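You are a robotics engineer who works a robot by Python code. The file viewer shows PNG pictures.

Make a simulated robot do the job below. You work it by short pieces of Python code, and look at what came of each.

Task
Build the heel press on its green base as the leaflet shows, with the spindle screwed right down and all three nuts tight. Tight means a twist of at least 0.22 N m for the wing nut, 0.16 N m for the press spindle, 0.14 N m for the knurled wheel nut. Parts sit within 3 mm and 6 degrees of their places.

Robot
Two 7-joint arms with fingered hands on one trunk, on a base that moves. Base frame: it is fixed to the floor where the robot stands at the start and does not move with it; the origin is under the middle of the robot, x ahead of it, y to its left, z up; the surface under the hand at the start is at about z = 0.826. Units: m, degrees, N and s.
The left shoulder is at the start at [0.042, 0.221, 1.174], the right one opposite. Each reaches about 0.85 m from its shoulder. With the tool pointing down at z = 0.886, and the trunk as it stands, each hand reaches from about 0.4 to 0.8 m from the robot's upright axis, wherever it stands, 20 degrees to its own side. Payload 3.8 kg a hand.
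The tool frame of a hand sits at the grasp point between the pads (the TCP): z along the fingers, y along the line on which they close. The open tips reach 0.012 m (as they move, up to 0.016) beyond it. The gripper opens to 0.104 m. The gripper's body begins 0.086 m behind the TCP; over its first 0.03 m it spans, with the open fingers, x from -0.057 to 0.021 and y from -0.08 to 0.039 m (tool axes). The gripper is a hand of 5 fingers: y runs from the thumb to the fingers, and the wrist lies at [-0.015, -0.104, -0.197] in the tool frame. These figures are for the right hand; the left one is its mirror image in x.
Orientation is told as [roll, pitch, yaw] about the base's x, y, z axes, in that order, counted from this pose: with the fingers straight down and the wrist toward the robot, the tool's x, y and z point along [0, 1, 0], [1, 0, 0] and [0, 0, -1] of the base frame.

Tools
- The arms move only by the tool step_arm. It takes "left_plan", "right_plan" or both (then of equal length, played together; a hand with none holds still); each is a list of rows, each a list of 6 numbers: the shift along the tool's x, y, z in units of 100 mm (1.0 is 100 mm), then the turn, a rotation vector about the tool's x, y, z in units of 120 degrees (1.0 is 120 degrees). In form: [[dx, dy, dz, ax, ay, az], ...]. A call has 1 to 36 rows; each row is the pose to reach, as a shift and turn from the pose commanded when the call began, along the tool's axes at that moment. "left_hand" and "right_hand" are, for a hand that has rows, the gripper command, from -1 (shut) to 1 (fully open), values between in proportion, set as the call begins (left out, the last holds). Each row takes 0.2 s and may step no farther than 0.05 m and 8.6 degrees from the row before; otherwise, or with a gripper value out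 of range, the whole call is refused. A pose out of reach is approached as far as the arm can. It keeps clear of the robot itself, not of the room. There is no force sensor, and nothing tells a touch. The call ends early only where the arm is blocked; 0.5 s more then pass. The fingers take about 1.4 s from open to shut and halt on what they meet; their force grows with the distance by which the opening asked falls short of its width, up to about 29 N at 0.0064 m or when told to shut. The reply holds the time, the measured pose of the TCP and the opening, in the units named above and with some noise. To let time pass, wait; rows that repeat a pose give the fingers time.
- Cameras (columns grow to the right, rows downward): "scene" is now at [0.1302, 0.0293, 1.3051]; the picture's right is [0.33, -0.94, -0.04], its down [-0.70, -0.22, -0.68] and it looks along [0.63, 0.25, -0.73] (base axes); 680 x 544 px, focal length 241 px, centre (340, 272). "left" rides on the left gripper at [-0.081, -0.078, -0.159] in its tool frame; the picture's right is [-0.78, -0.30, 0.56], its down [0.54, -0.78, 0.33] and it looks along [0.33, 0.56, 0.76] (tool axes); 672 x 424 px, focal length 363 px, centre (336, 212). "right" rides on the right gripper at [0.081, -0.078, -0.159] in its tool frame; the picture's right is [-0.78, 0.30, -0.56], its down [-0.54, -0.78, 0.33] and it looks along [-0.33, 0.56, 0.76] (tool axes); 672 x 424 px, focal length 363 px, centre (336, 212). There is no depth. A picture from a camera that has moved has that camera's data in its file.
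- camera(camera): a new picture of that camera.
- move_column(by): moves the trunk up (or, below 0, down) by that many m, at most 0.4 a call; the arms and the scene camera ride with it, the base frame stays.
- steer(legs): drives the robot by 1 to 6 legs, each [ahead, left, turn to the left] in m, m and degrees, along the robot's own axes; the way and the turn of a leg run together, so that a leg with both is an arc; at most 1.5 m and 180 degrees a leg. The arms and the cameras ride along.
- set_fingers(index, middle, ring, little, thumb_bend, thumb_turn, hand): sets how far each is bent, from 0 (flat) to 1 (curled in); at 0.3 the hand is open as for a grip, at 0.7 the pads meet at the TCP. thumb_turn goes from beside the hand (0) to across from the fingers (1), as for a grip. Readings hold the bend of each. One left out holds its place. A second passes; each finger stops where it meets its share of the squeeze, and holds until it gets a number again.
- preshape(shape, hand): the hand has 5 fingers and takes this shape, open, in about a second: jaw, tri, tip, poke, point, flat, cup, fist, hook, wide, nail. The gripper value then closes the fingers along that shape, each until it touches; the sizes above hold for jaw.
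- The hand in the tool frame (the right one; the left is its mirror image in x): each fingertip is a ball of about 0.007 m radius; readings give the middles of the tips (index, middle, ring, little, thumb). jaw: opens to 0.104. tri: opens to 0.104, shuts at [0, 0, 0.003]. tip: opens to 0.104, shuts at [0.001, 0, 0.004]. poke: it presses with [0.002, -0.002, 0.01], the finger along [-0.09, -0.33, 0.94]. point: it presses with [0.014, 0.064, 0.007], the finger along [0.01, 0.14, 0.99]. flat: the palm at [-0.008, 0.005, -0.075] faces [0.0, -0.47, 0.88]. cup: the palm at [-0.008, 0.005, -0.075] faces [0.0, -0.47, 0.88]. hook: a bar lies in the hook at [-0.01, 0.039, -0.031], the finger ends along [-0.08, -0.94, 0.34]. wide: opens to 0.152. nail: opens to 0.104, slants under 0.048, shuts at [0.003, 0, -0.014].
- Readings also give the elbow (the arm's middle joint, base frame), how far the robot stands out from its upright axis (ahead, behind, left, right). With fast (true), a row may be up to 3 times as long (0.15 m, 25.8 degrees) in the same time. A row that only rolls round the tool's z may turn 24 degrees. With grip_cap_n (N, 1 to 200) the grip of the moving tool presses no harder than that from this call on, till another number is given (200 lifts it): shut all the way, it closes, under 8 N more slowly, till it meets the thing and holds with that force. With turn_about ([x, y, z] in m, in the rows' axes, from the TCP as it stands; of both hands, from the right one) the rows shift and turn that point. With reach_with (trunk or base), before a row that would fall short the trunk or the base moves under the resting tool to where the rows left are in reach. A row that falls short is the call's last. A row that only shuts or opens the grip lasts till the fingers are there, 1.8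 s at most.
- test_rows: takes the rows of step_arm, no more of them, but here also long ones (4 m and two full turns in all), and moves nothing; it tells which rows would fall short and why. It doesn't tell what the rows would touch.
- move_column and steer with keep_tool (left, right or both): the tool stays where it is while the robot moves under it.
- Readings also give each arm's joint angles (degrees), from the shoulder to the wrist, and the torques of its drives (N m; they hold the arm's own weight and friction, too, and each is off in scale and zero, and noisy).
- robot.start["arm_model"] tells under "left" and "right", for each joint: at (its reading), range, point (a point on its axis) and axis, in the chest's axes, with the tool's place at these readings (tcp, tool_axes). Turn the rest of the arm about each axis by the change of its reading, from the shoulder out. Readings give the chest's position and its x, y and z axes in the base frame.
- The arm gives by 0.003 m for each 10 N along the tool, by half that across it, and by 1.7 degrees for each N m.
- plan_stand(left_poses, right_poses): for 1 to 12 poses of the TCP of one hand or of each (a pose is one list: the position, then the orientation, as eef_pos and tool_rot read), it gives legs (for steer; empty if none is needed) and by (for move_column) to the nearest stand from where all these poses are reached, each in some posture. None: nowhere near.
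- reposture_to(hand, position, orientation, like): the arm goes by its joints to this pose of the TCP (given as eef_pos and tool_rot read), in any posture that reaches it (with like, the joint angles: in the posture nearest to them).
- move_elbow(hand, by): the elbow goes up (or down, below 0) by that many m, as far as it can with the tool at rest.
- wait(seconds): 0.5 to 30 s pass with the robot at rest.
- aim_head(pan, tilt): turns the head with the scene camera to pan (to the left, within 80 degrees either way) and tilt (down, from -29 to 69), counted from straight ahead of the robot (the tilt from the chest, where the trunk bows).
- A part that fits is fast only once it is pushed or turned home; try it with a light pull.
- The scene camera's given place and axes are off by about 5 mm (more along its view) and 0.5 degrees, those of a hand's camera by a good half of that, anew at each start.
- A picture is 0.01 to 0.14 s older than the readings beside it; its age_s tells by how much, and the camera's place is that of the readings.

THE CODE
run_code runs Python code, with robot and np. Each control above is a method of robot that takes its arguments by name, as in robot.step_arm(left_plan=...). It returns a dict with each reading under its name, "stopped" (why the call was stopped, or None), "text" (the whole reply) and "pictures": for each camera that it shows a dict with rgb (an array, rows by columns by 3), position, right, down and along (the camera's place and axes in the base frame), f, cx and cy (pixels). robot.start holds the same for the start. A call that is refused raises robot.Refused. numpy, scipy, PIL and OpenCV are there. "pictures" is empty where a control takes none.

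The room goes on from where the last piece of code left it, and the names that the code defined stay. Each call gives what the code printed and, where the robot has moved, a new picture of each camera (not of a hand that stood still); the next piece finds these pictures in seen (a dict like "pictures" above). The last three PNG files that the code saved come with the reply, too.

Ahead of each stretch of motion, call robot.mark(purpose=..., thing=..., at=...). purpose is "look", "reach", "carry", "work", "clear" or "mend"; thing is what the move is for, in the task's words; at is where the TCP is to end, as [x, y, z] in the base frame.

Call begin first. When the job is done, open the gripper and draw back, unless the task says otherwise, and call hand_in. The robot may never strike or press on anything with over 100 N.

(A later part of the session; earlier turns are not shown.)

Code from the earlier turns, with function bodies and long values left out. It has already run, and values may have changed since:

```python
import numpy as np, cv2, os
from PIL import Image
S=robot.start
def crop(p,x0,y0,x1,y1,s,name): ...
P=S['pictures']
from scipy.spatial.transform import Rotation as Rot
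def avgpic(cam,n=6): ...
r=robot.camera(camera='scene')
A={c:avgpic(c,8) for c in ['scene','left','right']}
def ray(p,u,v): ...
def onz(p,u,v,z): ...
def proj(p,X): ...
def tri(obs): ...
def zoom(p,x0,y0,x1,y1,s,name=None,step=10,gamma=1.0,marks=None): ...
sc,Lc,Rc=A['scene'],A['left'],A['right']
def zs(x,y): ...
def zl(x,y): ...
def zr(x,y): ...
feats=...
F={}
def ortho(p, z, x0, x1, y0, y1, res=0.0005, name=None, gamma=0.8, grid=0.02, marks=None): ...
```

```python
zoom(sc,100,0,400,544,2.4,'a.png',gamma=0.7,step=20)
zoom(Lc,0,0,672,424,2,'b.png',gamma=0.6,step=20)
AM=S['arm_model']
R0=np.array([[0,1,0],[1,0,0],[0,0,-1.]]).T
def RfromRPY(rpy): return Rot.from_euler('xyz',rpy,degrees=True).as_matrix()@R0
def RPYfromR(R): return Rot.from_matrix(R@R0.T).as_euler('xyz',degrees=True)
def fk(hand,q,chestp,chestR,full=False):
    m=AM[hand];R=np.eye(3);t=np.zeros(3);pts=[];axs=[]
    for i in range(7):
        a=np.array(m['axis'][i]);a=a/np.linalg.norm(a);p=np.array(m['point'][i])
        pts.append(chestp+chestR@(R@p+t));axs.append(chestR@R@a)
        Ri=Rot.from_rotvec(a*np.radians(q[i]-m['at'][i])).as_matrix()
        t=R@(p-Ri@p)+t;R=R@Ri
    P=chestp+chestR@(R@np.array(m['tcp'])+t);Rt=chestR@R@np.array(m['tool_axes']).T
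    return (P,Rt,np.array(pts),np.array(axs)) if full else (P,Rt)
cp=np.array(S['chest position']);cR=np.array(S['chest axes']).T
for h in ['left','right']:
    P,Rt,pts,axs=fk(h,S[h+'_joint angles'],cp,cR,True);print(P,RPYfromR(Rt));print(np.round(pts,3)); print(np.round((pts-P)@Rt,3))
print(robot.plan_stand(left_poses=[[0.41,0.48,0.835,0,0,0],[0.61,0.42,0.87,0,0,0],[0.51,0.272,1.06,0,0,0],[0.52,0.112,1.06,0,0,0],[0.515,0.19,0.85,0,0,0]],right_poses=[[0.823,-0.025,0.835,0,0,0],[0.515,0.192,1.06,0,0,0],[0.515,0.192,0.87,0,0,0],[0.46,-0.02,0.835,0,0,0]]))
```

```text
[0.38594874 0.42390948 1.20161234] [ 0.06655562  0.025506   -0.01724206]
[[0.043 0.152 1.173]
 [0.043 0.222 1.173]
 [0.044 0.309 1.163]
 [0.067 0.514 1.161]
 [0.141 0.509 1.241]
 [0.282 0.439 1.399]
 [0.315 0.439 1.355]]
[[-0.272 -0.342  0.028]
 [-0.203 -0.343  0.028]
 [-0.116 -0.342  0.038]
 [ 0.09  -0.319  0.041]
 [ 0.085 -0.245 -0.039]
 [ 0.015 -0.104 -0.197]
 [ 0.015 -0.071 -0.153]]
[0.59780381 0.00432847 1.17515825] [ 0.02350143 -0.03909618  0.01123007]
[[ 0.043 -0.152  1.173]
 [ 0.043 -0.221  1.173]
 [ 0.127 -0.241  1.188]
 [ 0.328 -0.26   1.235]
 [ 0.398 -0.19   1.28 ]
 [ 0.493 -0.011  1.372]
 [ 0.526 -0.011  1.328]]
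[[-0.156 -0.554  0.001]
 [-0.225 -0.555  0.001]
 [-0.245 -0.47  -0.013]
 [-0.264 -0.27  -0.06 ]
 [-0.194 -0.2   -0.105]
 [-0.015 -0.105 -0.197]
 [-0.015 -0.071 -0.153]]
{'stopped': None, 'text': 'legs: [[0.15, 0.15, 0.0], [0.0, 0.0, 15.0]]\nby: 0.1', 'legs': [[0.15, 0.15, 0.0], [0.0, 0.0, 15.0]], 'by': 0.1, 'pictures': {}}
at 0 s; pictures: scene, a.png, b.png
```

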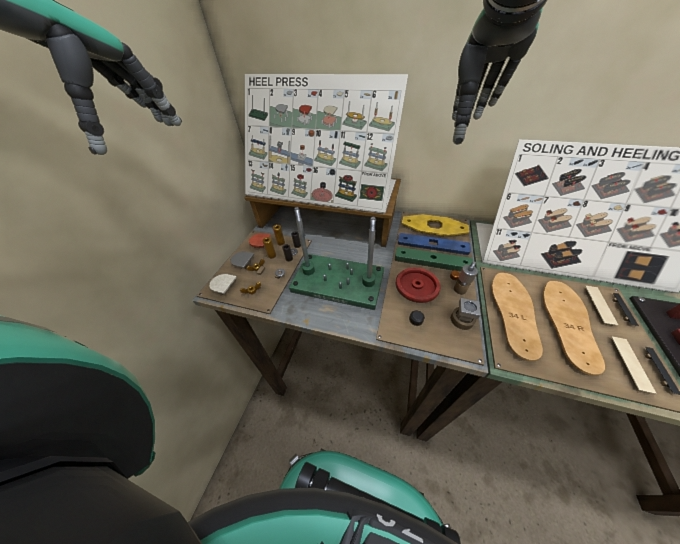

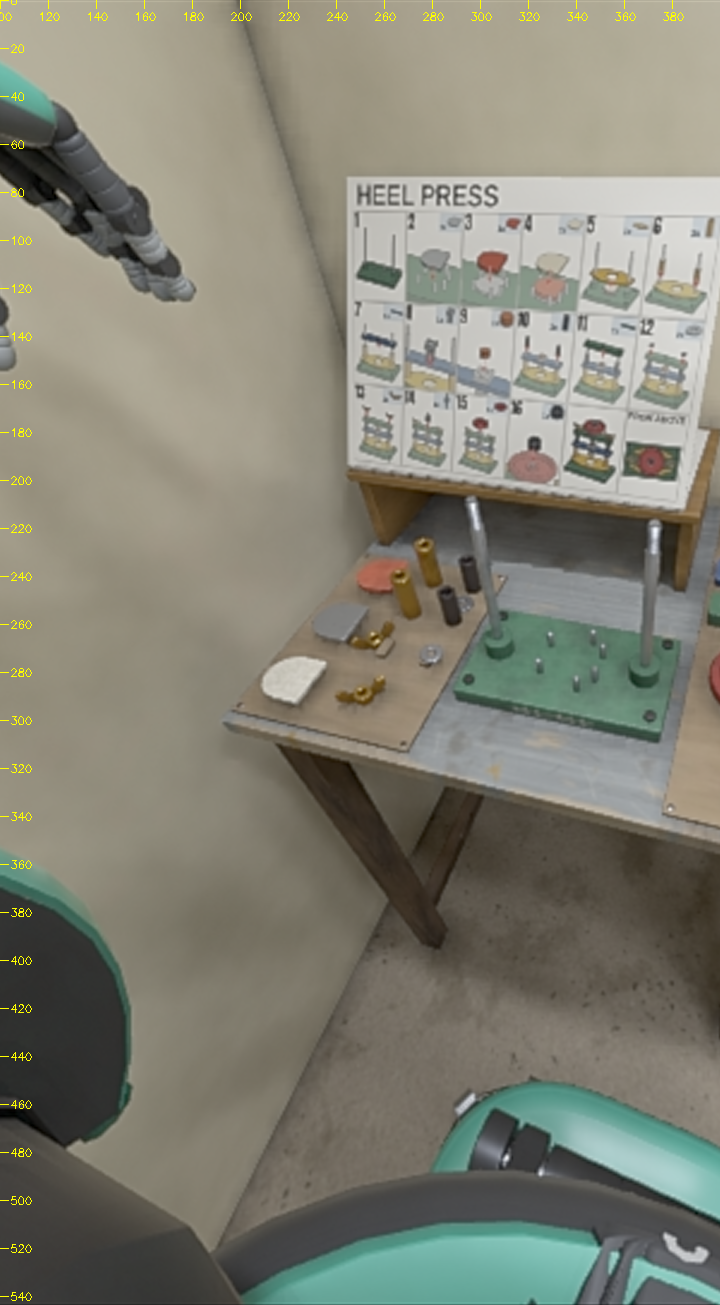

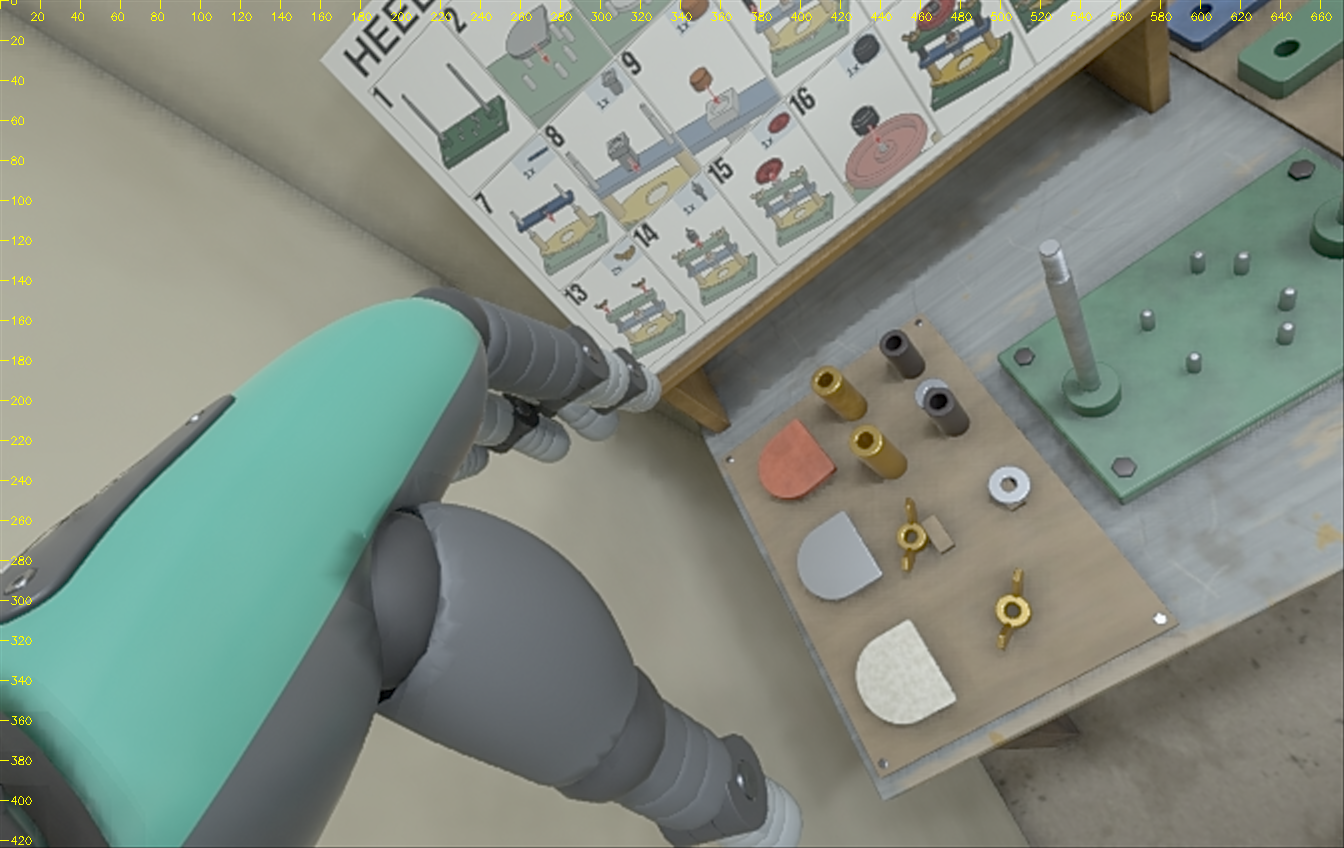

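```python
def za(x,y): return (100+x/2.4,y/2.4)
for pt in [(385,910),(300,1085),(222,1245)]: print('wall floor',onz(sc,*za(*pt),0))
print(onz(Lc,985/2,760/2,0),onz(Lc,1030/2,845/2,0))
print('tableleg',onz(sc,*za(435,945),0))
print('base front',onz(sc,*za(520,1085),0.25),onz(sc,*za(520,1085),0.15))
print('leaf TL',tri([(sc,*za(347,178)),(Lc,320/2,60/2)]))
print('stand leg L foot',tri([(sc,*za(383,543)),(Lc,720/2,432/2)]))
print('leaf BR',tri([(sc,*za(684,507)),(Rc,737/5,1008/5)]))
print('shelf BR',tri([(sc,*zs(905,93)),(Rc,*zr(650,292))]))
print('stand foot R',tri([(sc,*zs(879,230)),(Rc,*zr(583,376)),(Lc,1155/2,112/2)]))
print('leaflet2 BL',tri([(sc,*zs(1316,301)),(Rc,*zr(1246,705))]))
# corner line
for u,v in [(199,0),(243,150)]:
    o,d=ray(sc,u,v);print(np.degrees(np.arctan2(d[1],d[0])))
for u,v in [(60/2,20/2),(440/2,280/2)]:
    o,d=ray(Lc,u,v);print(np.degrees(np.arctan2(d[1],d[0])))
from scipy.optimize import least_squares
def ik(hand,P,R,q0,chestp,chestR,w=0.002):
    m=AM[hand];lo,hi=np.array(m['range']).T
    def f(q):
        p,r=fk(hand,q,chestp,chestR)
        return np.r_[(p-P)*100,Rot.from_matrix(R@r.T).as_rotvec()*20,(q-q0)*w]
    s=least_squares(f,np.clip(q0,lo+2.1,hi-2.1),bounds=(lo+2,hi-2))
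    p,r=fk(hand,s.x,chestp,chestR)
    return s.x,np.linalg.norm(p-P),np.degrees(np.linalg.norm(Rot.from_matrix(R@r.T).as_rotvec()))
def yawscan(hand,P,chestp,chestR=cR,step=15):
    q0=np.array(S[hand+'_joint angles']);q0,e,a=ik(hand,np.array(P),RfromRPY([0,0,0]),q0,chestp,chestR)
    out={0:(e,a,q0)}
    for sg in [1,-1]:
        q=q0
        for y in range(step,200,step):
            q,e,a=ik(hand,np.array(P),RfromRPY([0,0,sg*y]),q,chestp,chestR);out[sg*y]=(e,a,q)
    return [y for y in sorted(out) if out[y][0]<0.001 and out[y][1]<0.5],out
for d in [(0,0,0),(0.1,0,0.0),(0.1,0.05,0.1)]:
  for hand,P in [('left',[0.51,0.272,1.03]),('left',[0.52,0.112,1.03]),('left',[0.515,0.192,1.06]),('right',[0.52,0.112,1.03]),('right',[0.515,0.192,1.06]),('right',[0.515,0.192,0.86]),('right',[0.823,-0.025,0.835]),('left',[0.41,0.48,0.835]),('left',[0.6,0.48,0.835])]:
    ok,_=yawscan(hand,P,cp+d);print(d,hand,P,(min(ok),max(ok),len(ok)) if ok else None)
```

```text
wall floor [0.40413372 0.62576326 0.        ]
wall floor [0.08148868 0.60496021 0.        ]
wall floor [-0.13302105  0.59157903  0.        ]
[0.38699353 0.63366136 0.        ] [0.26108041 0.63227956 0.        ]
tableleg [0.37616421 0.48490585 0.        ]
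base front [0.19914954 0.18345674 0.25      ] [0.20568443 0.19806737 0.15      ]
leaf TL (array([0.83405789, 0.55628181, 1.20313569]), [array([ 0. , -0.1]), array([0. , 0.2])])
stand leg L foot (array([0.67005157, 0.53641576, 0.81574636]), [array([-1.1,  0.9]), array([-0. , -2.6])])
leaf BR (array([0.67679794, 0.11316212, 0.95049556]), [array([-0.4, -0.1]), array([1. , 0.5])])
shelf BR (array([0.67886938, 0.09590499, 0.93885393]), [array([-0.2, -0. ]), array([0.7, 0.3])])
stand foot R (array([0.6962359 , 0.10546886, 0.8097989 ]), [array([-1.3,  1.8]), array([-0.7, -3.1]), array([ 3.2, -4.6])])
leaflet2 BL (array([ 0.69790798, -0.16509338,  0.82692924]), [array([-0.1, -0. ]), array([0.1, 0. ])])
40.573374815814596
41.02476472035856
29.20642713795089
30.68072316119045
(0, 0, 0) left [0.51, 0.272, 1.03] (-150, 105, 18)
(0, 0, 0) left [0.52, 0.112, 1.03] (-105, 30, 10)
(0, 0, 0) left [0.515, 0.192, 1.06] (-120, 75, 14)
(0, 0, 0) right [0.52, 0.112, 1.03] (-60, 60, 9)
(0, 0, 0) right [0.515, 0.192, 1.06] (-15, 60, 6)
(0, 0, 0) right [0.515, 0.192, 0.86] (-15, 60, 6)
(0, 0, 0) right [0.823, -0.025, 0.835] None
(0, 0, 0) left [0.41, 0.48, 0.835] (-165, 195, 25)
(0, 0, 0) left [0.6, 0.48, 0.835] (-45, 105, 11)
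(0.1, 0, 0.0) left [0.51, 0.272, 1.03] (-195, 120, 22)
(0.1, 0, 0.0) left [0.52, 0.112, 1.03] (-150, 45, 14)
(0.1, 0, 0.0) left [0.515, 0.192, 1.06] (-195, 90, 20)
(0.1, 0, 0.0) right [0.52, 0.112, 1.03] (-195, 135, 15)
(0.1, 0, 0.0) right [0.515, 0.192, 1.06] (-30, 135, 10)
(0.1, 0, 0.0) right [0.515, 0.192, 0.86] (-30, 105, 9)
(0.1, 0, 0.0) right [0.823, -0.025, 0.835] (0, 15, 2)
(0.1, 0, 0.0) left [0.41, 0.48, 0.835] (-180, 195, 26)
(0.1, 0, 0.0) left [0.6, 0.48, 0.835] (-90, 165, 18)
(0.1, 0.05, 0.1) left [0.51, 0.272, 1.03] (-195, 90, 20)
(0.1, 0.05, 0.1) left [0.52, 0.112, 1.03] (-195, 105, 20)
(0.1, 0.05, 0.1) left [0.515, 0.192, 1.06] (-195, 105, 21)
(0.1, 0.05, 0.1) right [0.52, 0.112, 1.03] (-195, 60, 18)
(0.1, 0.05, 0.1) right [0.515, 0.192, 1.06] (-195, 120, 13)
(0.1, 0.05, 0.1) right [0.515, 0.192, 0.86] (-45, 75, 9)
(0.1, 0.05, 0.1) right [0.823, -0.025, 0.835] None
(0.1, 0.05, 0.1) left [0.41, 0.48, 0.835] (-195, 195, 27)
(0.1, 0.05, 0.1) left [0.6, 0.48, 0.835] (-90, 150, 17)
at 0 s; pictures: none, as the robot has not moved
```

```python
zoom(sc,260,340,500,544,4.5,'a.png',gamma=0.6,step=20)
ortho(Rc,0.839,0.53,0.89,-0.16,0.12,0.0003,'b.png')
ortho(Lc,0.838,0.35,0.67,0.13,0.54,0.0003,'c.png')
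for u,v in [(408,432),(424,438),(410,373)]: print(onz(sc,u,v,0))
for u,v in [(315,451),(400,478),(440,515),(294,459)]: print([np.round(onz(sc,u,v,z),3) for z in (0.1,0.25,0.4)])
```

```text
[ 0.41978185 -0.14363846  0.        ]
[ 0.42017843 -0.21400884  0.        ]
[ 0.68728866 -0.11354438  0.        ]
[array([0.21 , 0.213, 0.1  ]), array([0.2 , 0.19, 0.25]), array([0.19 , 0.167, 0.4  ])]
[array([ 0.24 , -0.124,  0.1  ]), array([ 0.226, -0.105,  0.25 ]), array([ 0.213, -0.086,  0.4  ])]
[array([ 0.188, -0.272,  0.1  ]), array([ 0.181, -0.235,  0.25 ]), array([ 0.174, -0.197,  0.4  ])]
[array([0.159, 0.282, 0.1  ]), array([0.155, 0.251, 0.25 ]), array([0.152, 0.219, 0.4  ])]
at 0 s; pictures: a.png, b.png, c.png
```

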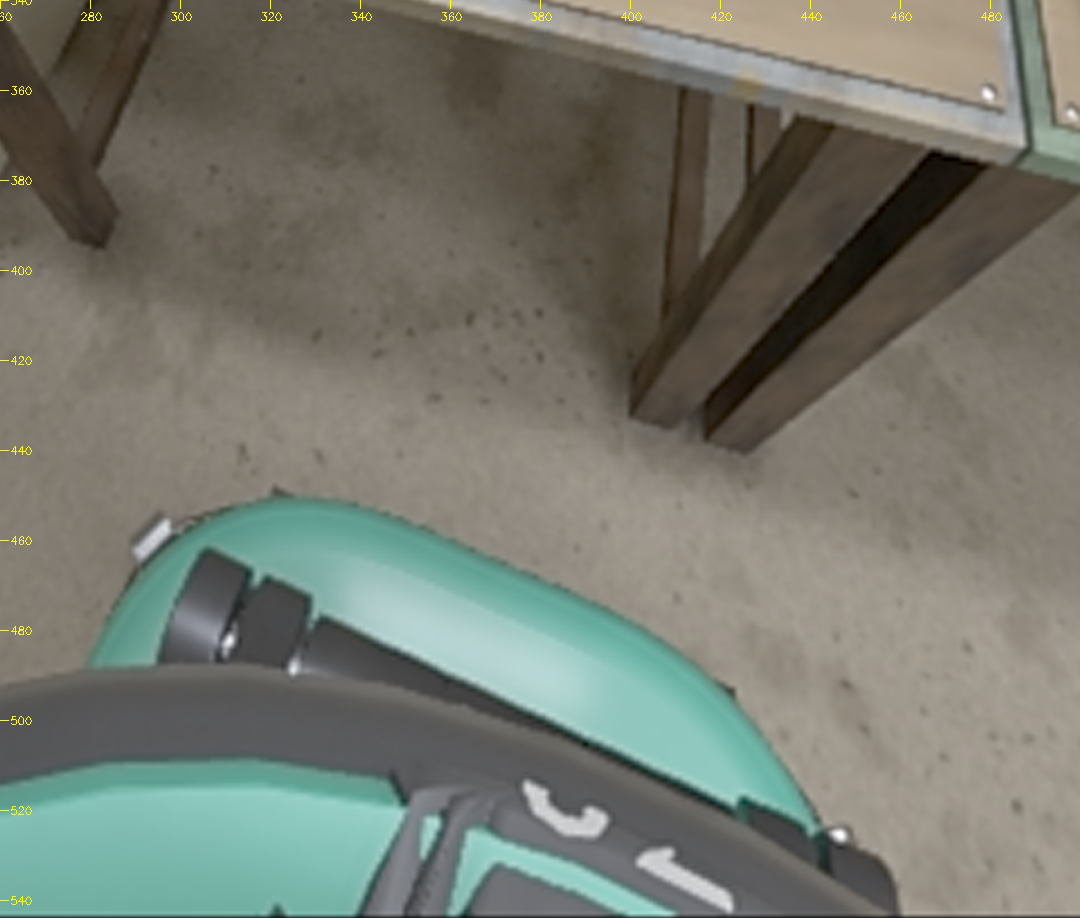

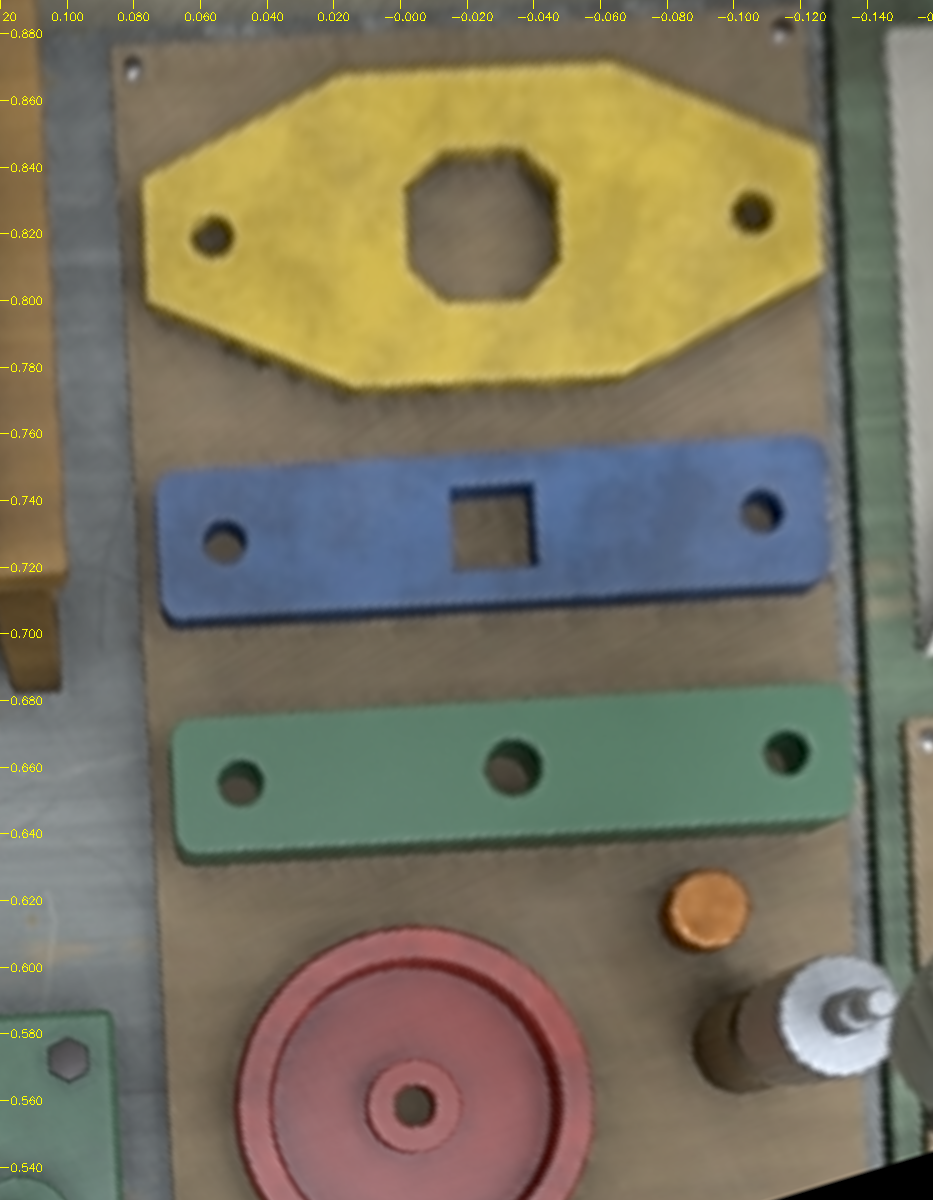

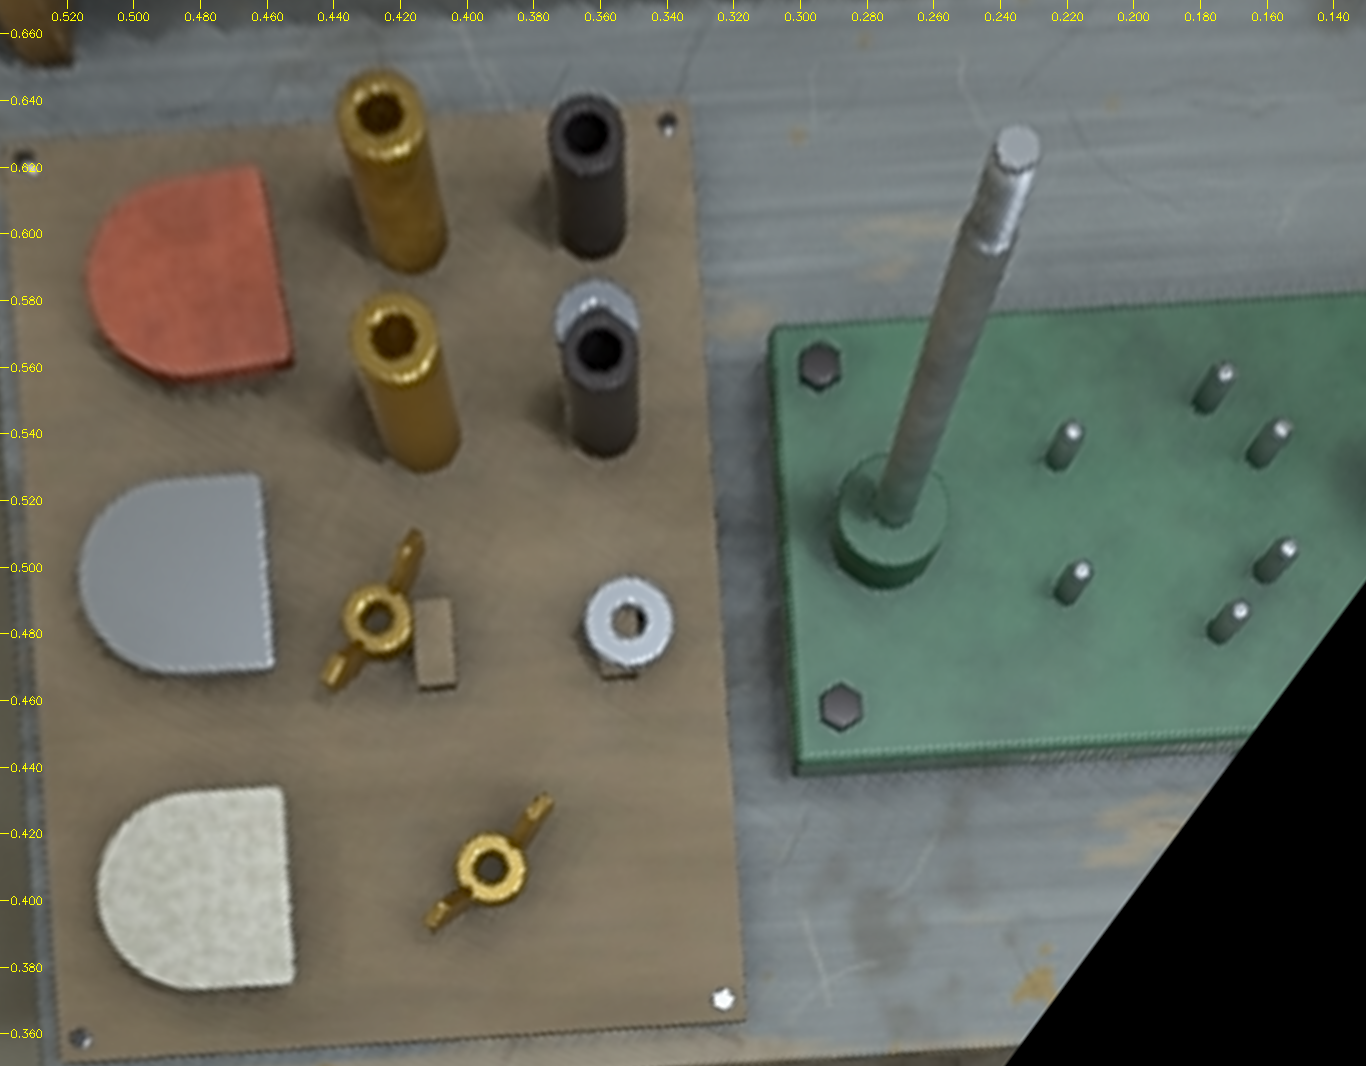

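```python
class St: pass
st=St(); st.r=S; st.cmd={}; st.log=[]; st.pics={}
def upd(r):
    if 'left_eef_pos' in r or 'right_eef_pos' in r:
        n=dict(st.r); n.update(r); st.r=n
    for c,p in r.get('pictures',{}).items(): st.pics[c]=p
    return r
def meas(h): return np.array(st.r[h+'_eef_pos']),RfromRPY(st.r[h+'_tool_rot'])
robot.mark(purpose='reach',thing='heel press parts on the bench',at=[0.363,0.49,1.2])
r=upd(robot.steer(legs=[[0.0965,-0.033,15]]))
print(r['text'])
```

```text
t: 1.9
left_eef_pos: [0.3639, 0.4867, 1.2011]
left_tool_rot: [0.0, 0.1, 14.8]
left_width: 0.1036
left_shape: jaw
left_bend: [0.3, 0.3, 0.3, 0.3, 0.3, 0.97]
left_fingertips: [[-0.0059, 0.0581, 0.0037], [0.0104, 0.0588, 0.0032], [0.0283, 0.0597, -0.0002], [0.0428, 0.0571, -0.019], [0.0007, -0.0589, 0.0014]]
left_joint angles: [11.2, 83.4, 41.8, 112.8, 88.5, -100.8, 18.7]
left_joint torques: [6.81, 12.21, 6.58, -1.17, -0.13, 0.71, 0.05]
left_elbow: [0.0282, 0.4905, 1.162]
right_eef_pos: [0.6741, 0.1352, 1.1746]
right_tool_rot: [0.0, 0.0, 14.7]
right_width: 0.1037
right_shape: jaw
right_bend: [0.3, 0.3, 0.3, 0.3, 0.3, 0.97]
right_fingertips: [[0.0062, 0.0579, 0.0035], [-0.0109, 0.0586, 0.0047], [-0.0281, 0.0595, -0.0003], [-0.0428, 0.0575, -0.0183], [-0.0001, -0.059, 0.0023]]
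right_joint angles: [106.6, 13.2, -69.5, 72.7, -119.0, 94.4, -126.3]
right_joint torques: [25.47, 0.98, 10.4, 0.37, -0.51, -0.47, 0.16]
right_elbow: [0.4821, -0.1915, 1.2346]
trunk travel left (down, up): [-0.25, 0.206]
robot x, y, heading: [0.097, -0.0199, 14.9]
stands out: [0.674, 0.392, 0.577, 0.337]
chest position: [0.1018, -0.0198, 1.1784]
chest axes: [[0.9605, 0.2537, -0.1139], [-0.2554, 0.9668, -0.0001], [0.1101, 0.0291, 0.9935]]
head pan, tilt: [19.5, 40.9]
at 2 s; pictures: scene, right, left
```

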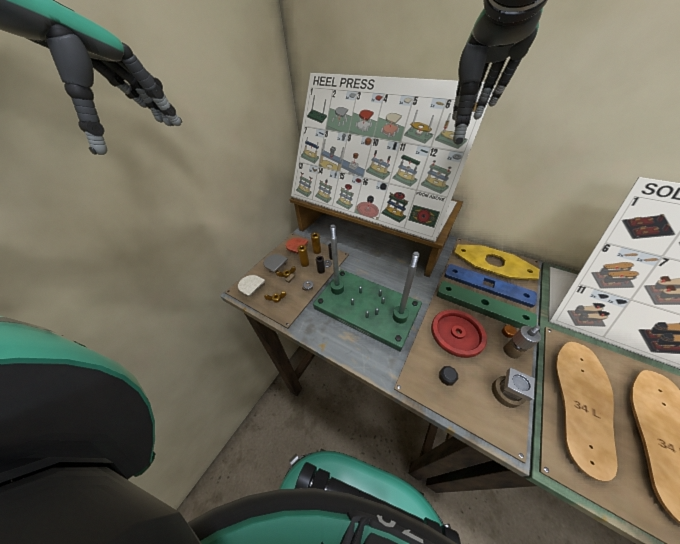

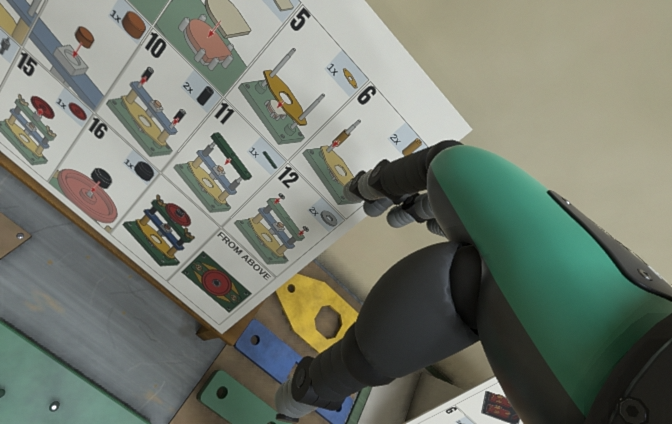

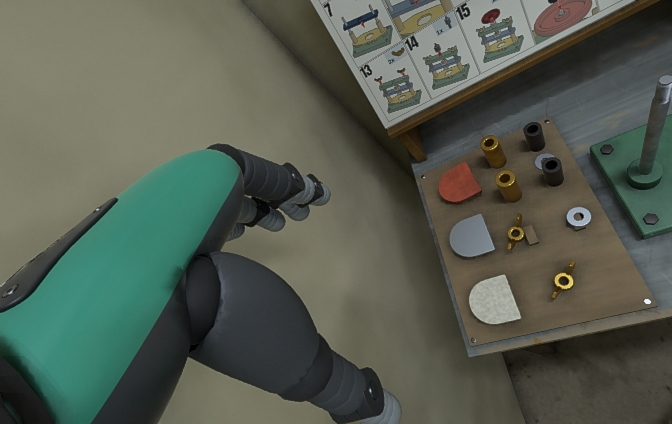

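```python
B={c:avgpic(c,6) for c in ['scene','left','right']}
def camR(p): 
    M=np.stack([p['right'],p['down'],p['along']],1); U,_,V=np.linalg.svd(M); return U@V
for rr,PP in [(S,A),(st.r,B)]:
    for h in ['left','right']:
        P=np.array(rr[h+'_eef_pos']);R=RfromRPY(rr[h+'_tool_rot'])
        print(h,np.round(R.T@(PP[h]['position']-P),4),np.round((R.T@camR(PP[h])).T.ravel(),4))
zoom(B['right'],0,0,440,340,3,'a.png',gamma=0.9,step=20)
zoom(B['left'],400,60,672,370,4,'b.png',gamma=0.7)
zoom(B['scene'],215,210,555,480,4,'c.png',gamma=0.8)
```

```text
left [-0.0812 -0.0782 -0.1585] [-0.7759 -0.2971  0.5565  0.5346 -0.778   0.3301  0.3349  0.5536  0.7625]
right [ 0.0796 -0.0773 -0.1605] [-0.7762  0.2949 -0.5573 -0.5347 -0.7762  0.3341 -0.334   0.5573  0.7602]
left [-0.0818 -0.0798 -0.1597] [-0.7754 -0.2962  0.5577  0.5356 -0.7763  0.3323  0.3345  0.5564  0.7606]
right [ 0.08   -0.0772 -0.1599] [-0.7759  0.298  -0.556  -0.536  -0.7763  0.3318 -0.3327  0.5554  0.7621]
at 2 s; pictures: a.png, b.png, c.png
```

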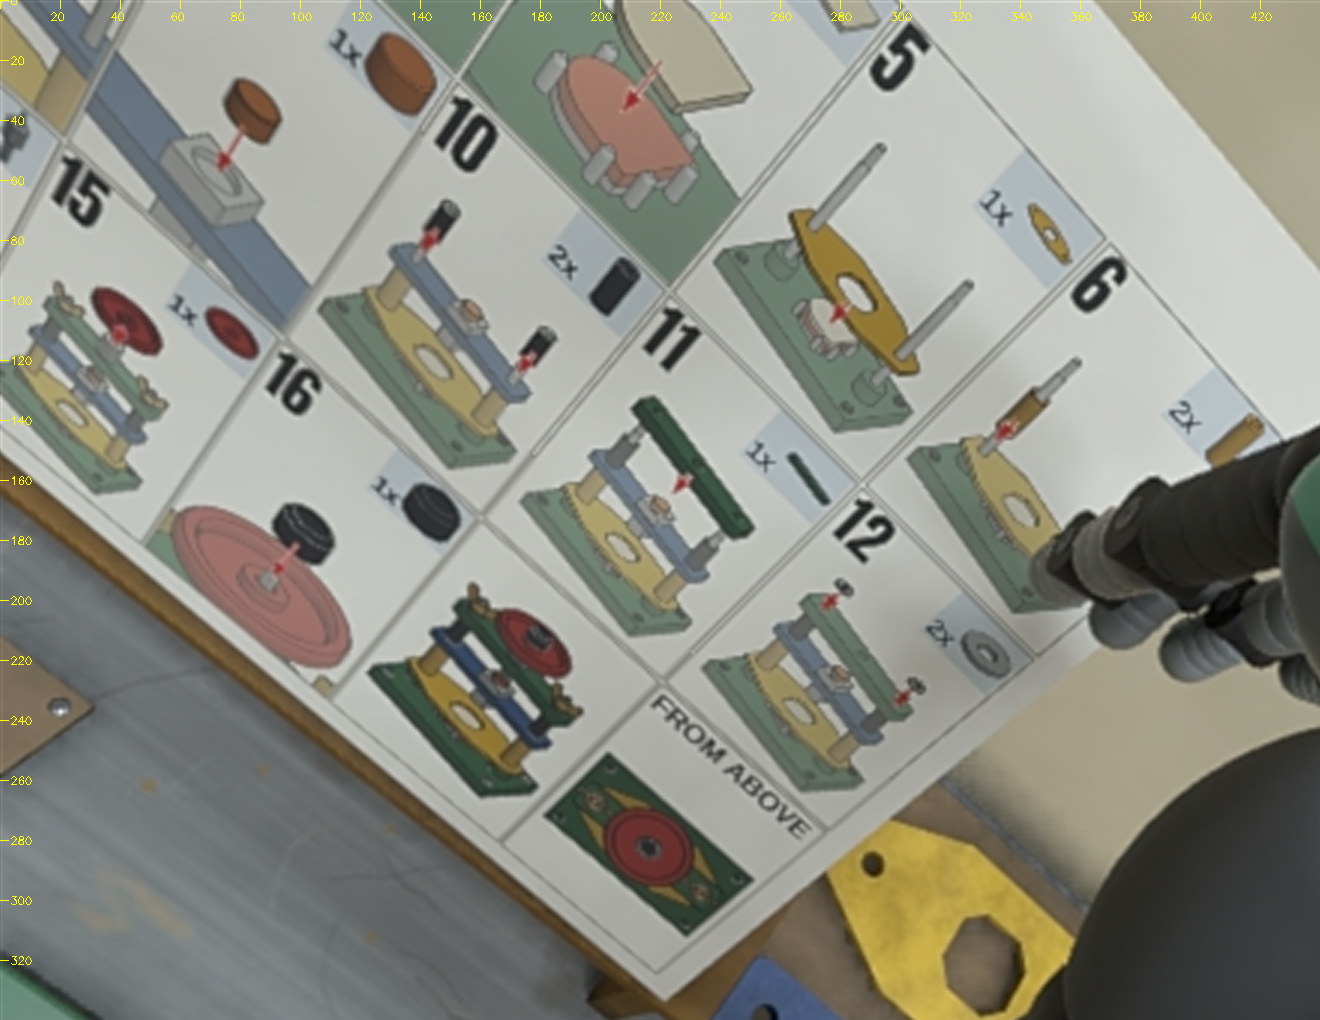

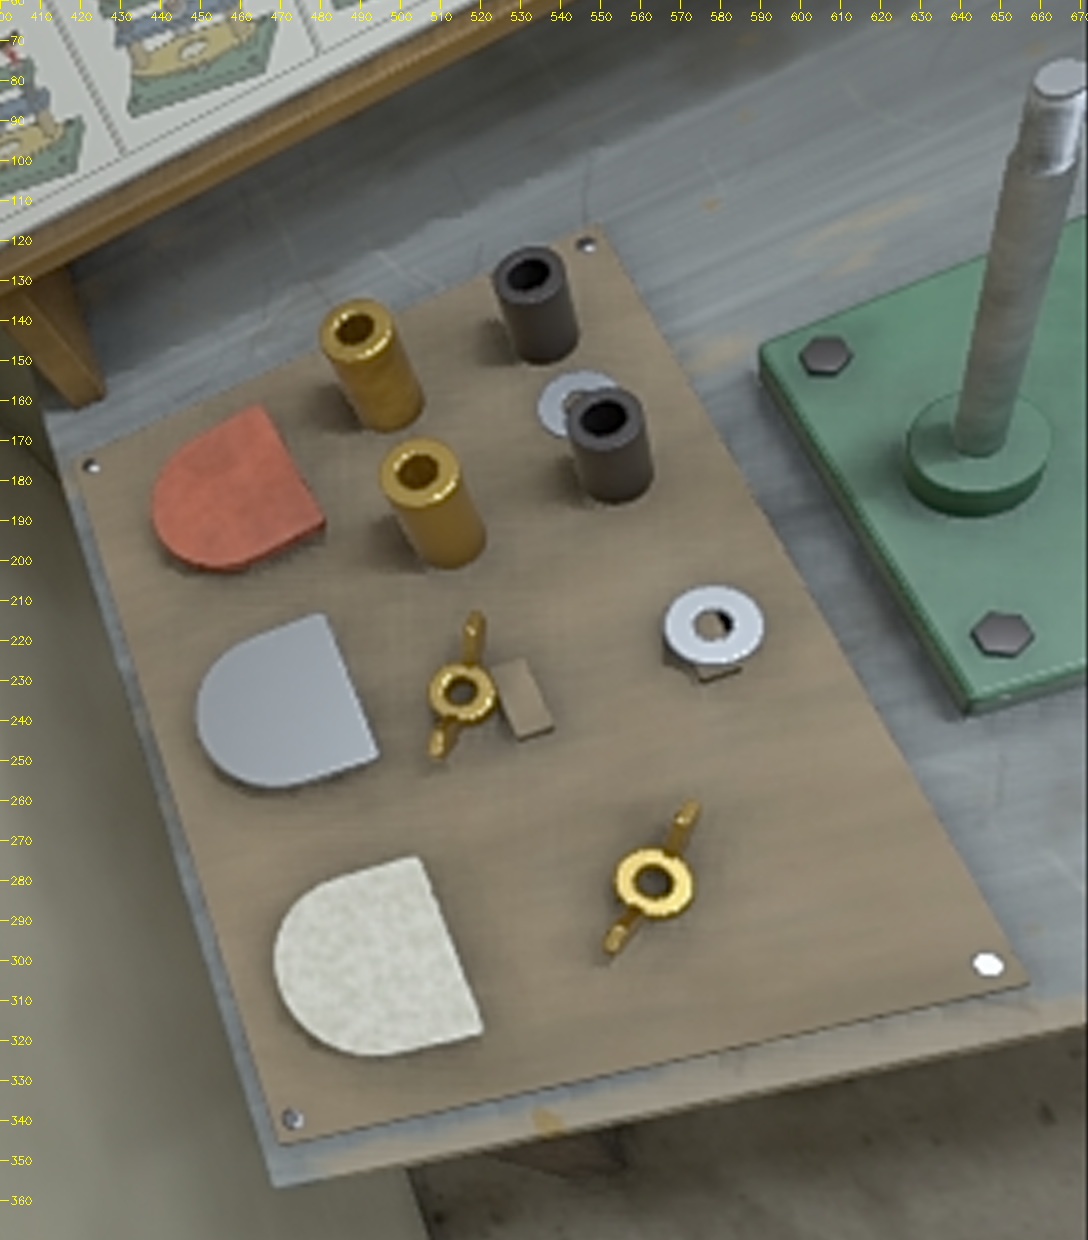

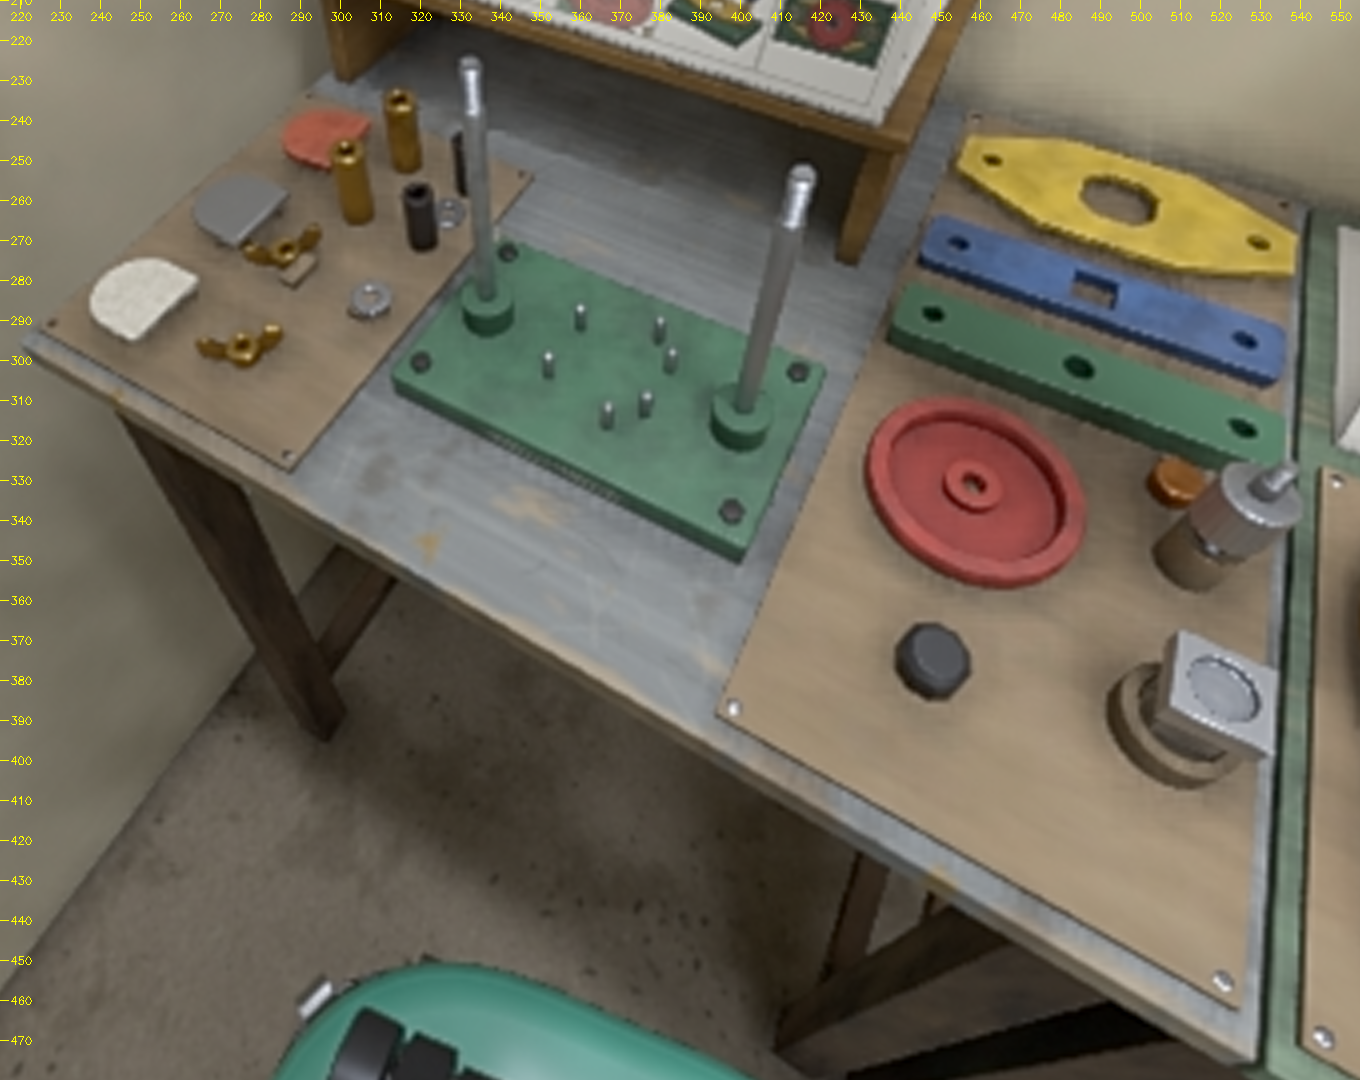

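```python
V={}   # views
def addview(name,cam,p): V[name]=dict(cam=cam,raw=p); return name
for c in A: addview('A'+c[0],c,A[c]); addview('B'+c[0],c,B[c])
OBS={}
def ob(l,v,uv): OBS.setdefault(l,{})[v]=np.array(uv,float)
for k,o in feats.items():
    for p,u,v in o:
        ob(k,'As' if p is sc else 'Al' if p is Lc else 'Ar',(u,v))
def bs(x,y): return (215+x/4,210+y/4)
def bl(x,y): return (400+x/4,60+y/4)
for k,xy in dict(boltFL=(508,252),boltNL=(421,362),boltFR=(799,372),boltNR=(732,511),postR=(802,173),postL=(470,63),pin1=(580,309),pin2=(548,357),pin3=(607,407),pin4=(647,396),pin5=(672,353),pin6=(660,323),brass1=(400,98),brass2=(347,150),black2=(418,191),washer1=(370,298),washer2=(449,213),wing1=(285,249),wing2=(241,346),block=(298,266),whiteA=(200,279),whiteB=(133,340),greyA=(290,194),greyB=(234,243),scrL1=(52,323),scrL2=(287,455),scrL3=(523,175),yelL=(992,160),yelR=(1259,243),blueL=(959,243),blueR=(1246,340),grL=(933,314),grM=(1079,366),grR=(1243,428),wheel=(974,483),copper=(1179,476),spinTop=(1289,468),spinCol=(1262,495),scrR1=(734,707),scrR2=(1223,980),scrR3=(976,119),scrR4=(1284,205),knurl=(934,653),ram=(1224,688),scrS1=(1337,481)).items(): ob(k,'Bs',bs(*xy))
for k,xy in dict(boltFL=(826,356),boltNL=(1002,634),postL=(1061,78),brass1=(355,328),brass2=(418,470),black1=(529,274),black2=(604,416),washer1=(714,624),washer2=(581,404),wing1=(461,691),wing2=(654,882),block=(523,697),whiteA=(417,855),whiteB=(484,1031),greyA=(324,613),greyB=(379,755),scrL1=(293,1119),scrL2=(988,964),scrL3=(586,245),scrL4=(91,466),redA=(261,406),redB=(326,521)).items(): ob(k,'Bl',bl(*xy))
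for k,xy in dict(scrR1=(852,636),scrR2=(1304,745),knurl=(1020,544),ram=(1260,497),pin5=(726,334),pin6=(707,309),scrR4=(1239,113),scrS1=(1320,329)).items(): ob(k,'As',zs(*xy))
ob('scrR3','Ar',zr(912,20));ob('scrR4','Ar',zr(1308,264));ob('scrS1','Ar',zr(1224,769))
ob('scrL4','Al',(731/2,460/2));ob('redA','Al',zl(113,317));ob('redB','Al',zl(193,414));ob('boltFR','Al',(1302/2,169/2));ob('pin6','Al',(1198/2,256/2));ob('pin5','Al',(1243/2,257/2));ob('grL','Al',(1287/2,48/2))
ob('scrL3','Br',(59/3,707/3));ob('yelL','Br',(872/3,864/3));ob('leafBR','Br',(665/3,1000/3));ob('leafBR','Ar',(737/5,1008/5));ob('leafBR','Bs',bs(882,123));ob('leafBR','As',zs(880,78))
ob('frBR','Br',(657/3,972/3));ob('frBR','Ar',(704/5,960/5));ob('dA','Br',(686/3,936/3));ob('dA','Ar',(729/5,878/5));ob('dB','Br',(754/3,880/3));ob('dB','Ar',(806/5,743/5));ob('dC','Br',(609/3,753/3));ob('dC','Ar',(481/5,549/5));ob('dD','Br',(543/3,816/3));ob('dD','Ar',(413/5,701/5))
CAL={c:np.zeros(6) for c in ['scene','left','right']}
def corr(raw,c,extra=None):
    R=camR(raw);x=c if extra is None else c+extra
    pos=raw['position']+R@x[:3];R2=R@Rot.from_rotvec(x[3:]).as_matrix()
    q=dict(raw);q.update(position=pos,right=R2[:,0],down=R2[:,1],along=R2[:,2]);return q
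def view(name): return corr(V[name]['raw'],CAL[V[name]['cam']],V[name].get('d'))
LM=dict(F)
def BA(cons=None,sv=(0.0002,0.03),verbose=True):
    names=[k for k in OBS if len(OBS[k])>=2];vs=list(V)
    for k in names:
        if k not in LM: LM[k]=tri([(view(v),*uv) for v,uv in OBS[k].items()])[0]
    x0=np.r_[np.concatenate([CAL[c] for c in CAL]),np.zeros(6*len(vs)),np.concatenate([LM[k] for k in names])]
    idx={v:[i for i,k in enumerate(names) if v in OBS[k]] for v in vs}
    uvs={v:np.array([OBS[names[i]][v] for i in idx[v]]) for v in vs}
    def un(x): return {c:x[6*i:6*i+6] for i,c in enumerate(CAL)},x[18:18+6*len(vs)].reshape(-1,6),x[18+6*len(vs):].reshape(-1,3)
    def f(x):
        C,D,X=un(x);out=[]
        for j,v in enumerate(vs):
            if idx[v]: out.append(((proj(corr(V[v]['raw'],C[V[v]['cam']],D[j]),X[idx[v]])-uvs[v])/V[v].get('sig',0.35)).ravel())
        for c in C:
            s=(0.004,0.4) if c=='scene' else (0.002,0.22)
            out.append(np.r_[C[c][:3]/s[0],C[c][3:]/np.radians(s[1])])
        out.append((D[:,:3]/sv[0]).ravel());out.append((D[:,3:]/np.radians(sv[1])).ravel())
        if cons: out.append(np.array(cons(dict(zip(names,X)),C)))
        return np.concatenate(out)
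    s=least_squares(f,x0,loss='soft_l1',f_scale=2,x_scale=0.001,max_nfev=15)
    C,D,X=un(s.x)
    for c in C: CAL[c]=C[c].copy()
    for j,v in enumerate(vs): V[v]['d']=D[j].copy()
    for k,x in zip(names,X): LM[k]=x.copy()
    if verbose:
        for c in C: print(c,np.round(C[c][:3]*1000,1),np.round(np.degrees(C[c][3:]),2))
        for j,v in enumerate(vs):
            if idx[v]:
                e=proj(view(v),X[idx[v]])-uvs[v];n=np.linalg.norm(e,axis=1)
                print(v,len(n),'rms %.2f'%np.sqrt(np.mean(n**2)),[(names[idx[v][i]],round(n[i],1)) for i in np.where(n>0.9)[0]],np.round(D[j][:3]*1000,2),np.round(np.degrees(D[j][3:]),2))
def cons(X,C):
    o=[]
    for grp in [['scrL1','scrL2','scrL3','scrL4','scrR1','scrR2','scrR3','scrR4'],['boltFL','boltNL','boltFR','boltNR'],['postL','postR'],['pin%d'%i for i in range(1,7)],['yelL','yelR'],['blueL','blueR'],['grL','grM','grR'],['brass1','brass2'],['black1','black2']]:
        z=np.array([X[k][2] for k in grp]);o+=list((z-z.mean())/0.0003)
    return o
BA(cons)
for k in LM: print(k,np.round(LM[k],4))
print(np.linalg.norm(LM['postL']-LM['postR']),np.linalg.norm(LM['yelL']-LM['yelR']),np.linalg.norm(LM['grL']-LM['grR']))
```

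```text
scene [-1.2  2.8  0. ] [ 0.26 -0.13 -0.13]
left [ 0.6 -1.8  2.4] [0.2  0.13 0.01]
right [ 1.7  0.3 -0.3] [ 0.07 -0.19 -0.25]
As 46 rms 0.30 [] [ 0.07  0.02 -0.11] [-0.    0.01  0.  ]
Bs 46 rms 0.27 [] [-0.07 -0.01  0.11] [ 0.   -0.01 -0.01]
Al 30 rms 0.31 [('postL', np.float64(1.1))] [ 0.03 -0.12 -0.05] [ 0.02  0.02 -0.01]
Bl 22 rms 0.20 [] [-0.02  0.1   0.07] [-0.01 -0.01  0.01]
Ar 23 rms 0.14 [] [-0.13 -0.03 -0.06] [ 0.01 -0.04  0.  ]
Br 8 rms 0.18 [] [0.15 0.04 0.06] [-0.    0.03 -0.01]
boltFL [0.5588 0.2916 0.8464]
boltNL [0.4584 0.2858 0.8463]
boltFR [0.5703 0.0989 0.8464]
boltNR [0.4704 0.0932 0.8463]
postR [0.5188 0.1123 1.0331]
postL [0.5084 0.2724 1.0331]
pin1 [0.5327 0.2209 0.8612]
pin2 [0.4929 0.2186 0.8611]
pin3 [0.4814 0.1732 0.8611]
pin4 [0.4993 0.1591 0.8611]
brass1 [0.6079 0.4144 0.8872]
brass2 [0.5475 0.4108 0.8872]
black1 [0.6104 0.359  0.8741]
black2 [0.5503 0.3556 0.8742]
washer1 [0.4864 0.3483 0.8373]
washer2 [0.5805 0.3576 0.8278]
wing1 [0.4873 0.4235 0.8386]
wing2 [0.4126 0.3898 0.839 ]
block [0.4805 0.4066 0.8366]
whiteA [0.4369 0.4522 0.8395]
whiteB [0.3791 0.4491 0.8384]
greyA [0.5294 0.4581 0.8396]
greyB [0.4731 0.4545 0.8392]
scrL1 [0.3634 0.5163 0.8271]
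scrL2 [0.3749 0.3202 0.8271]
scrL3 [0.6419 0.3359 0.8271]
yelL [0.8164 0.0573 0.8416]
yelR [ 0.8246 -0.1037  0.8416]
blueL [0.7258 0.0532 0.8405]
blueR [ 0.7358 -0.1076  0.8405]
grL [0.6515 0.0485 0.8478]
grM [ 0.657  -0.0317  0.8479]
grR [ 0.6616 -0.1122  0.8479]
wheel [ 0.5577 -0.0047  0.84  ]
copper [ 0.6159 -0.0908  0.8431]
spinTop [ 0.5776 -0.1061  0.9214]
spinCol [ 0.5772 -0.1063  0.9   ]
pin5 [0.5327 0.1615 0.8611]
pin6 [0.5487 0.1776 0.8611]
scrR1 [0.3907 0.052  0.8271]
scrR2 [ 0.4026 -0.1469  0.8271]
scrR3 [0.8774 0.0813 0.8271]
scrR4 [ 0.8907 -0.1179  0.8271]
knurl [ 0.4597 -0.0152  0.8384]
ram [ 0.484  -0.1096  0.887 ]
scrS1 [ 0.6715 -0.1639  0.8286]
scrL4 [0.6303 0.5315 0.8271]
redA [0.6152 0.4566 0.8494]
redB [0.5644 0.448  0.8391]
leafBR [0.6772 0.1146 0.9472]
frBR [0.6803 0.1244 0.9529]
dA [0.6897 0.1282 0.9717]
dB [0.7069 0.1288 1.003 ]
dC [0.7039 0.1885 1.0045]
dD [0.6867 0.1881 0.9729]
0.1603893869988807 0.16127041847284215 0.16105531910209228
at 2 s; pictures: none, as the robot has not moved
```

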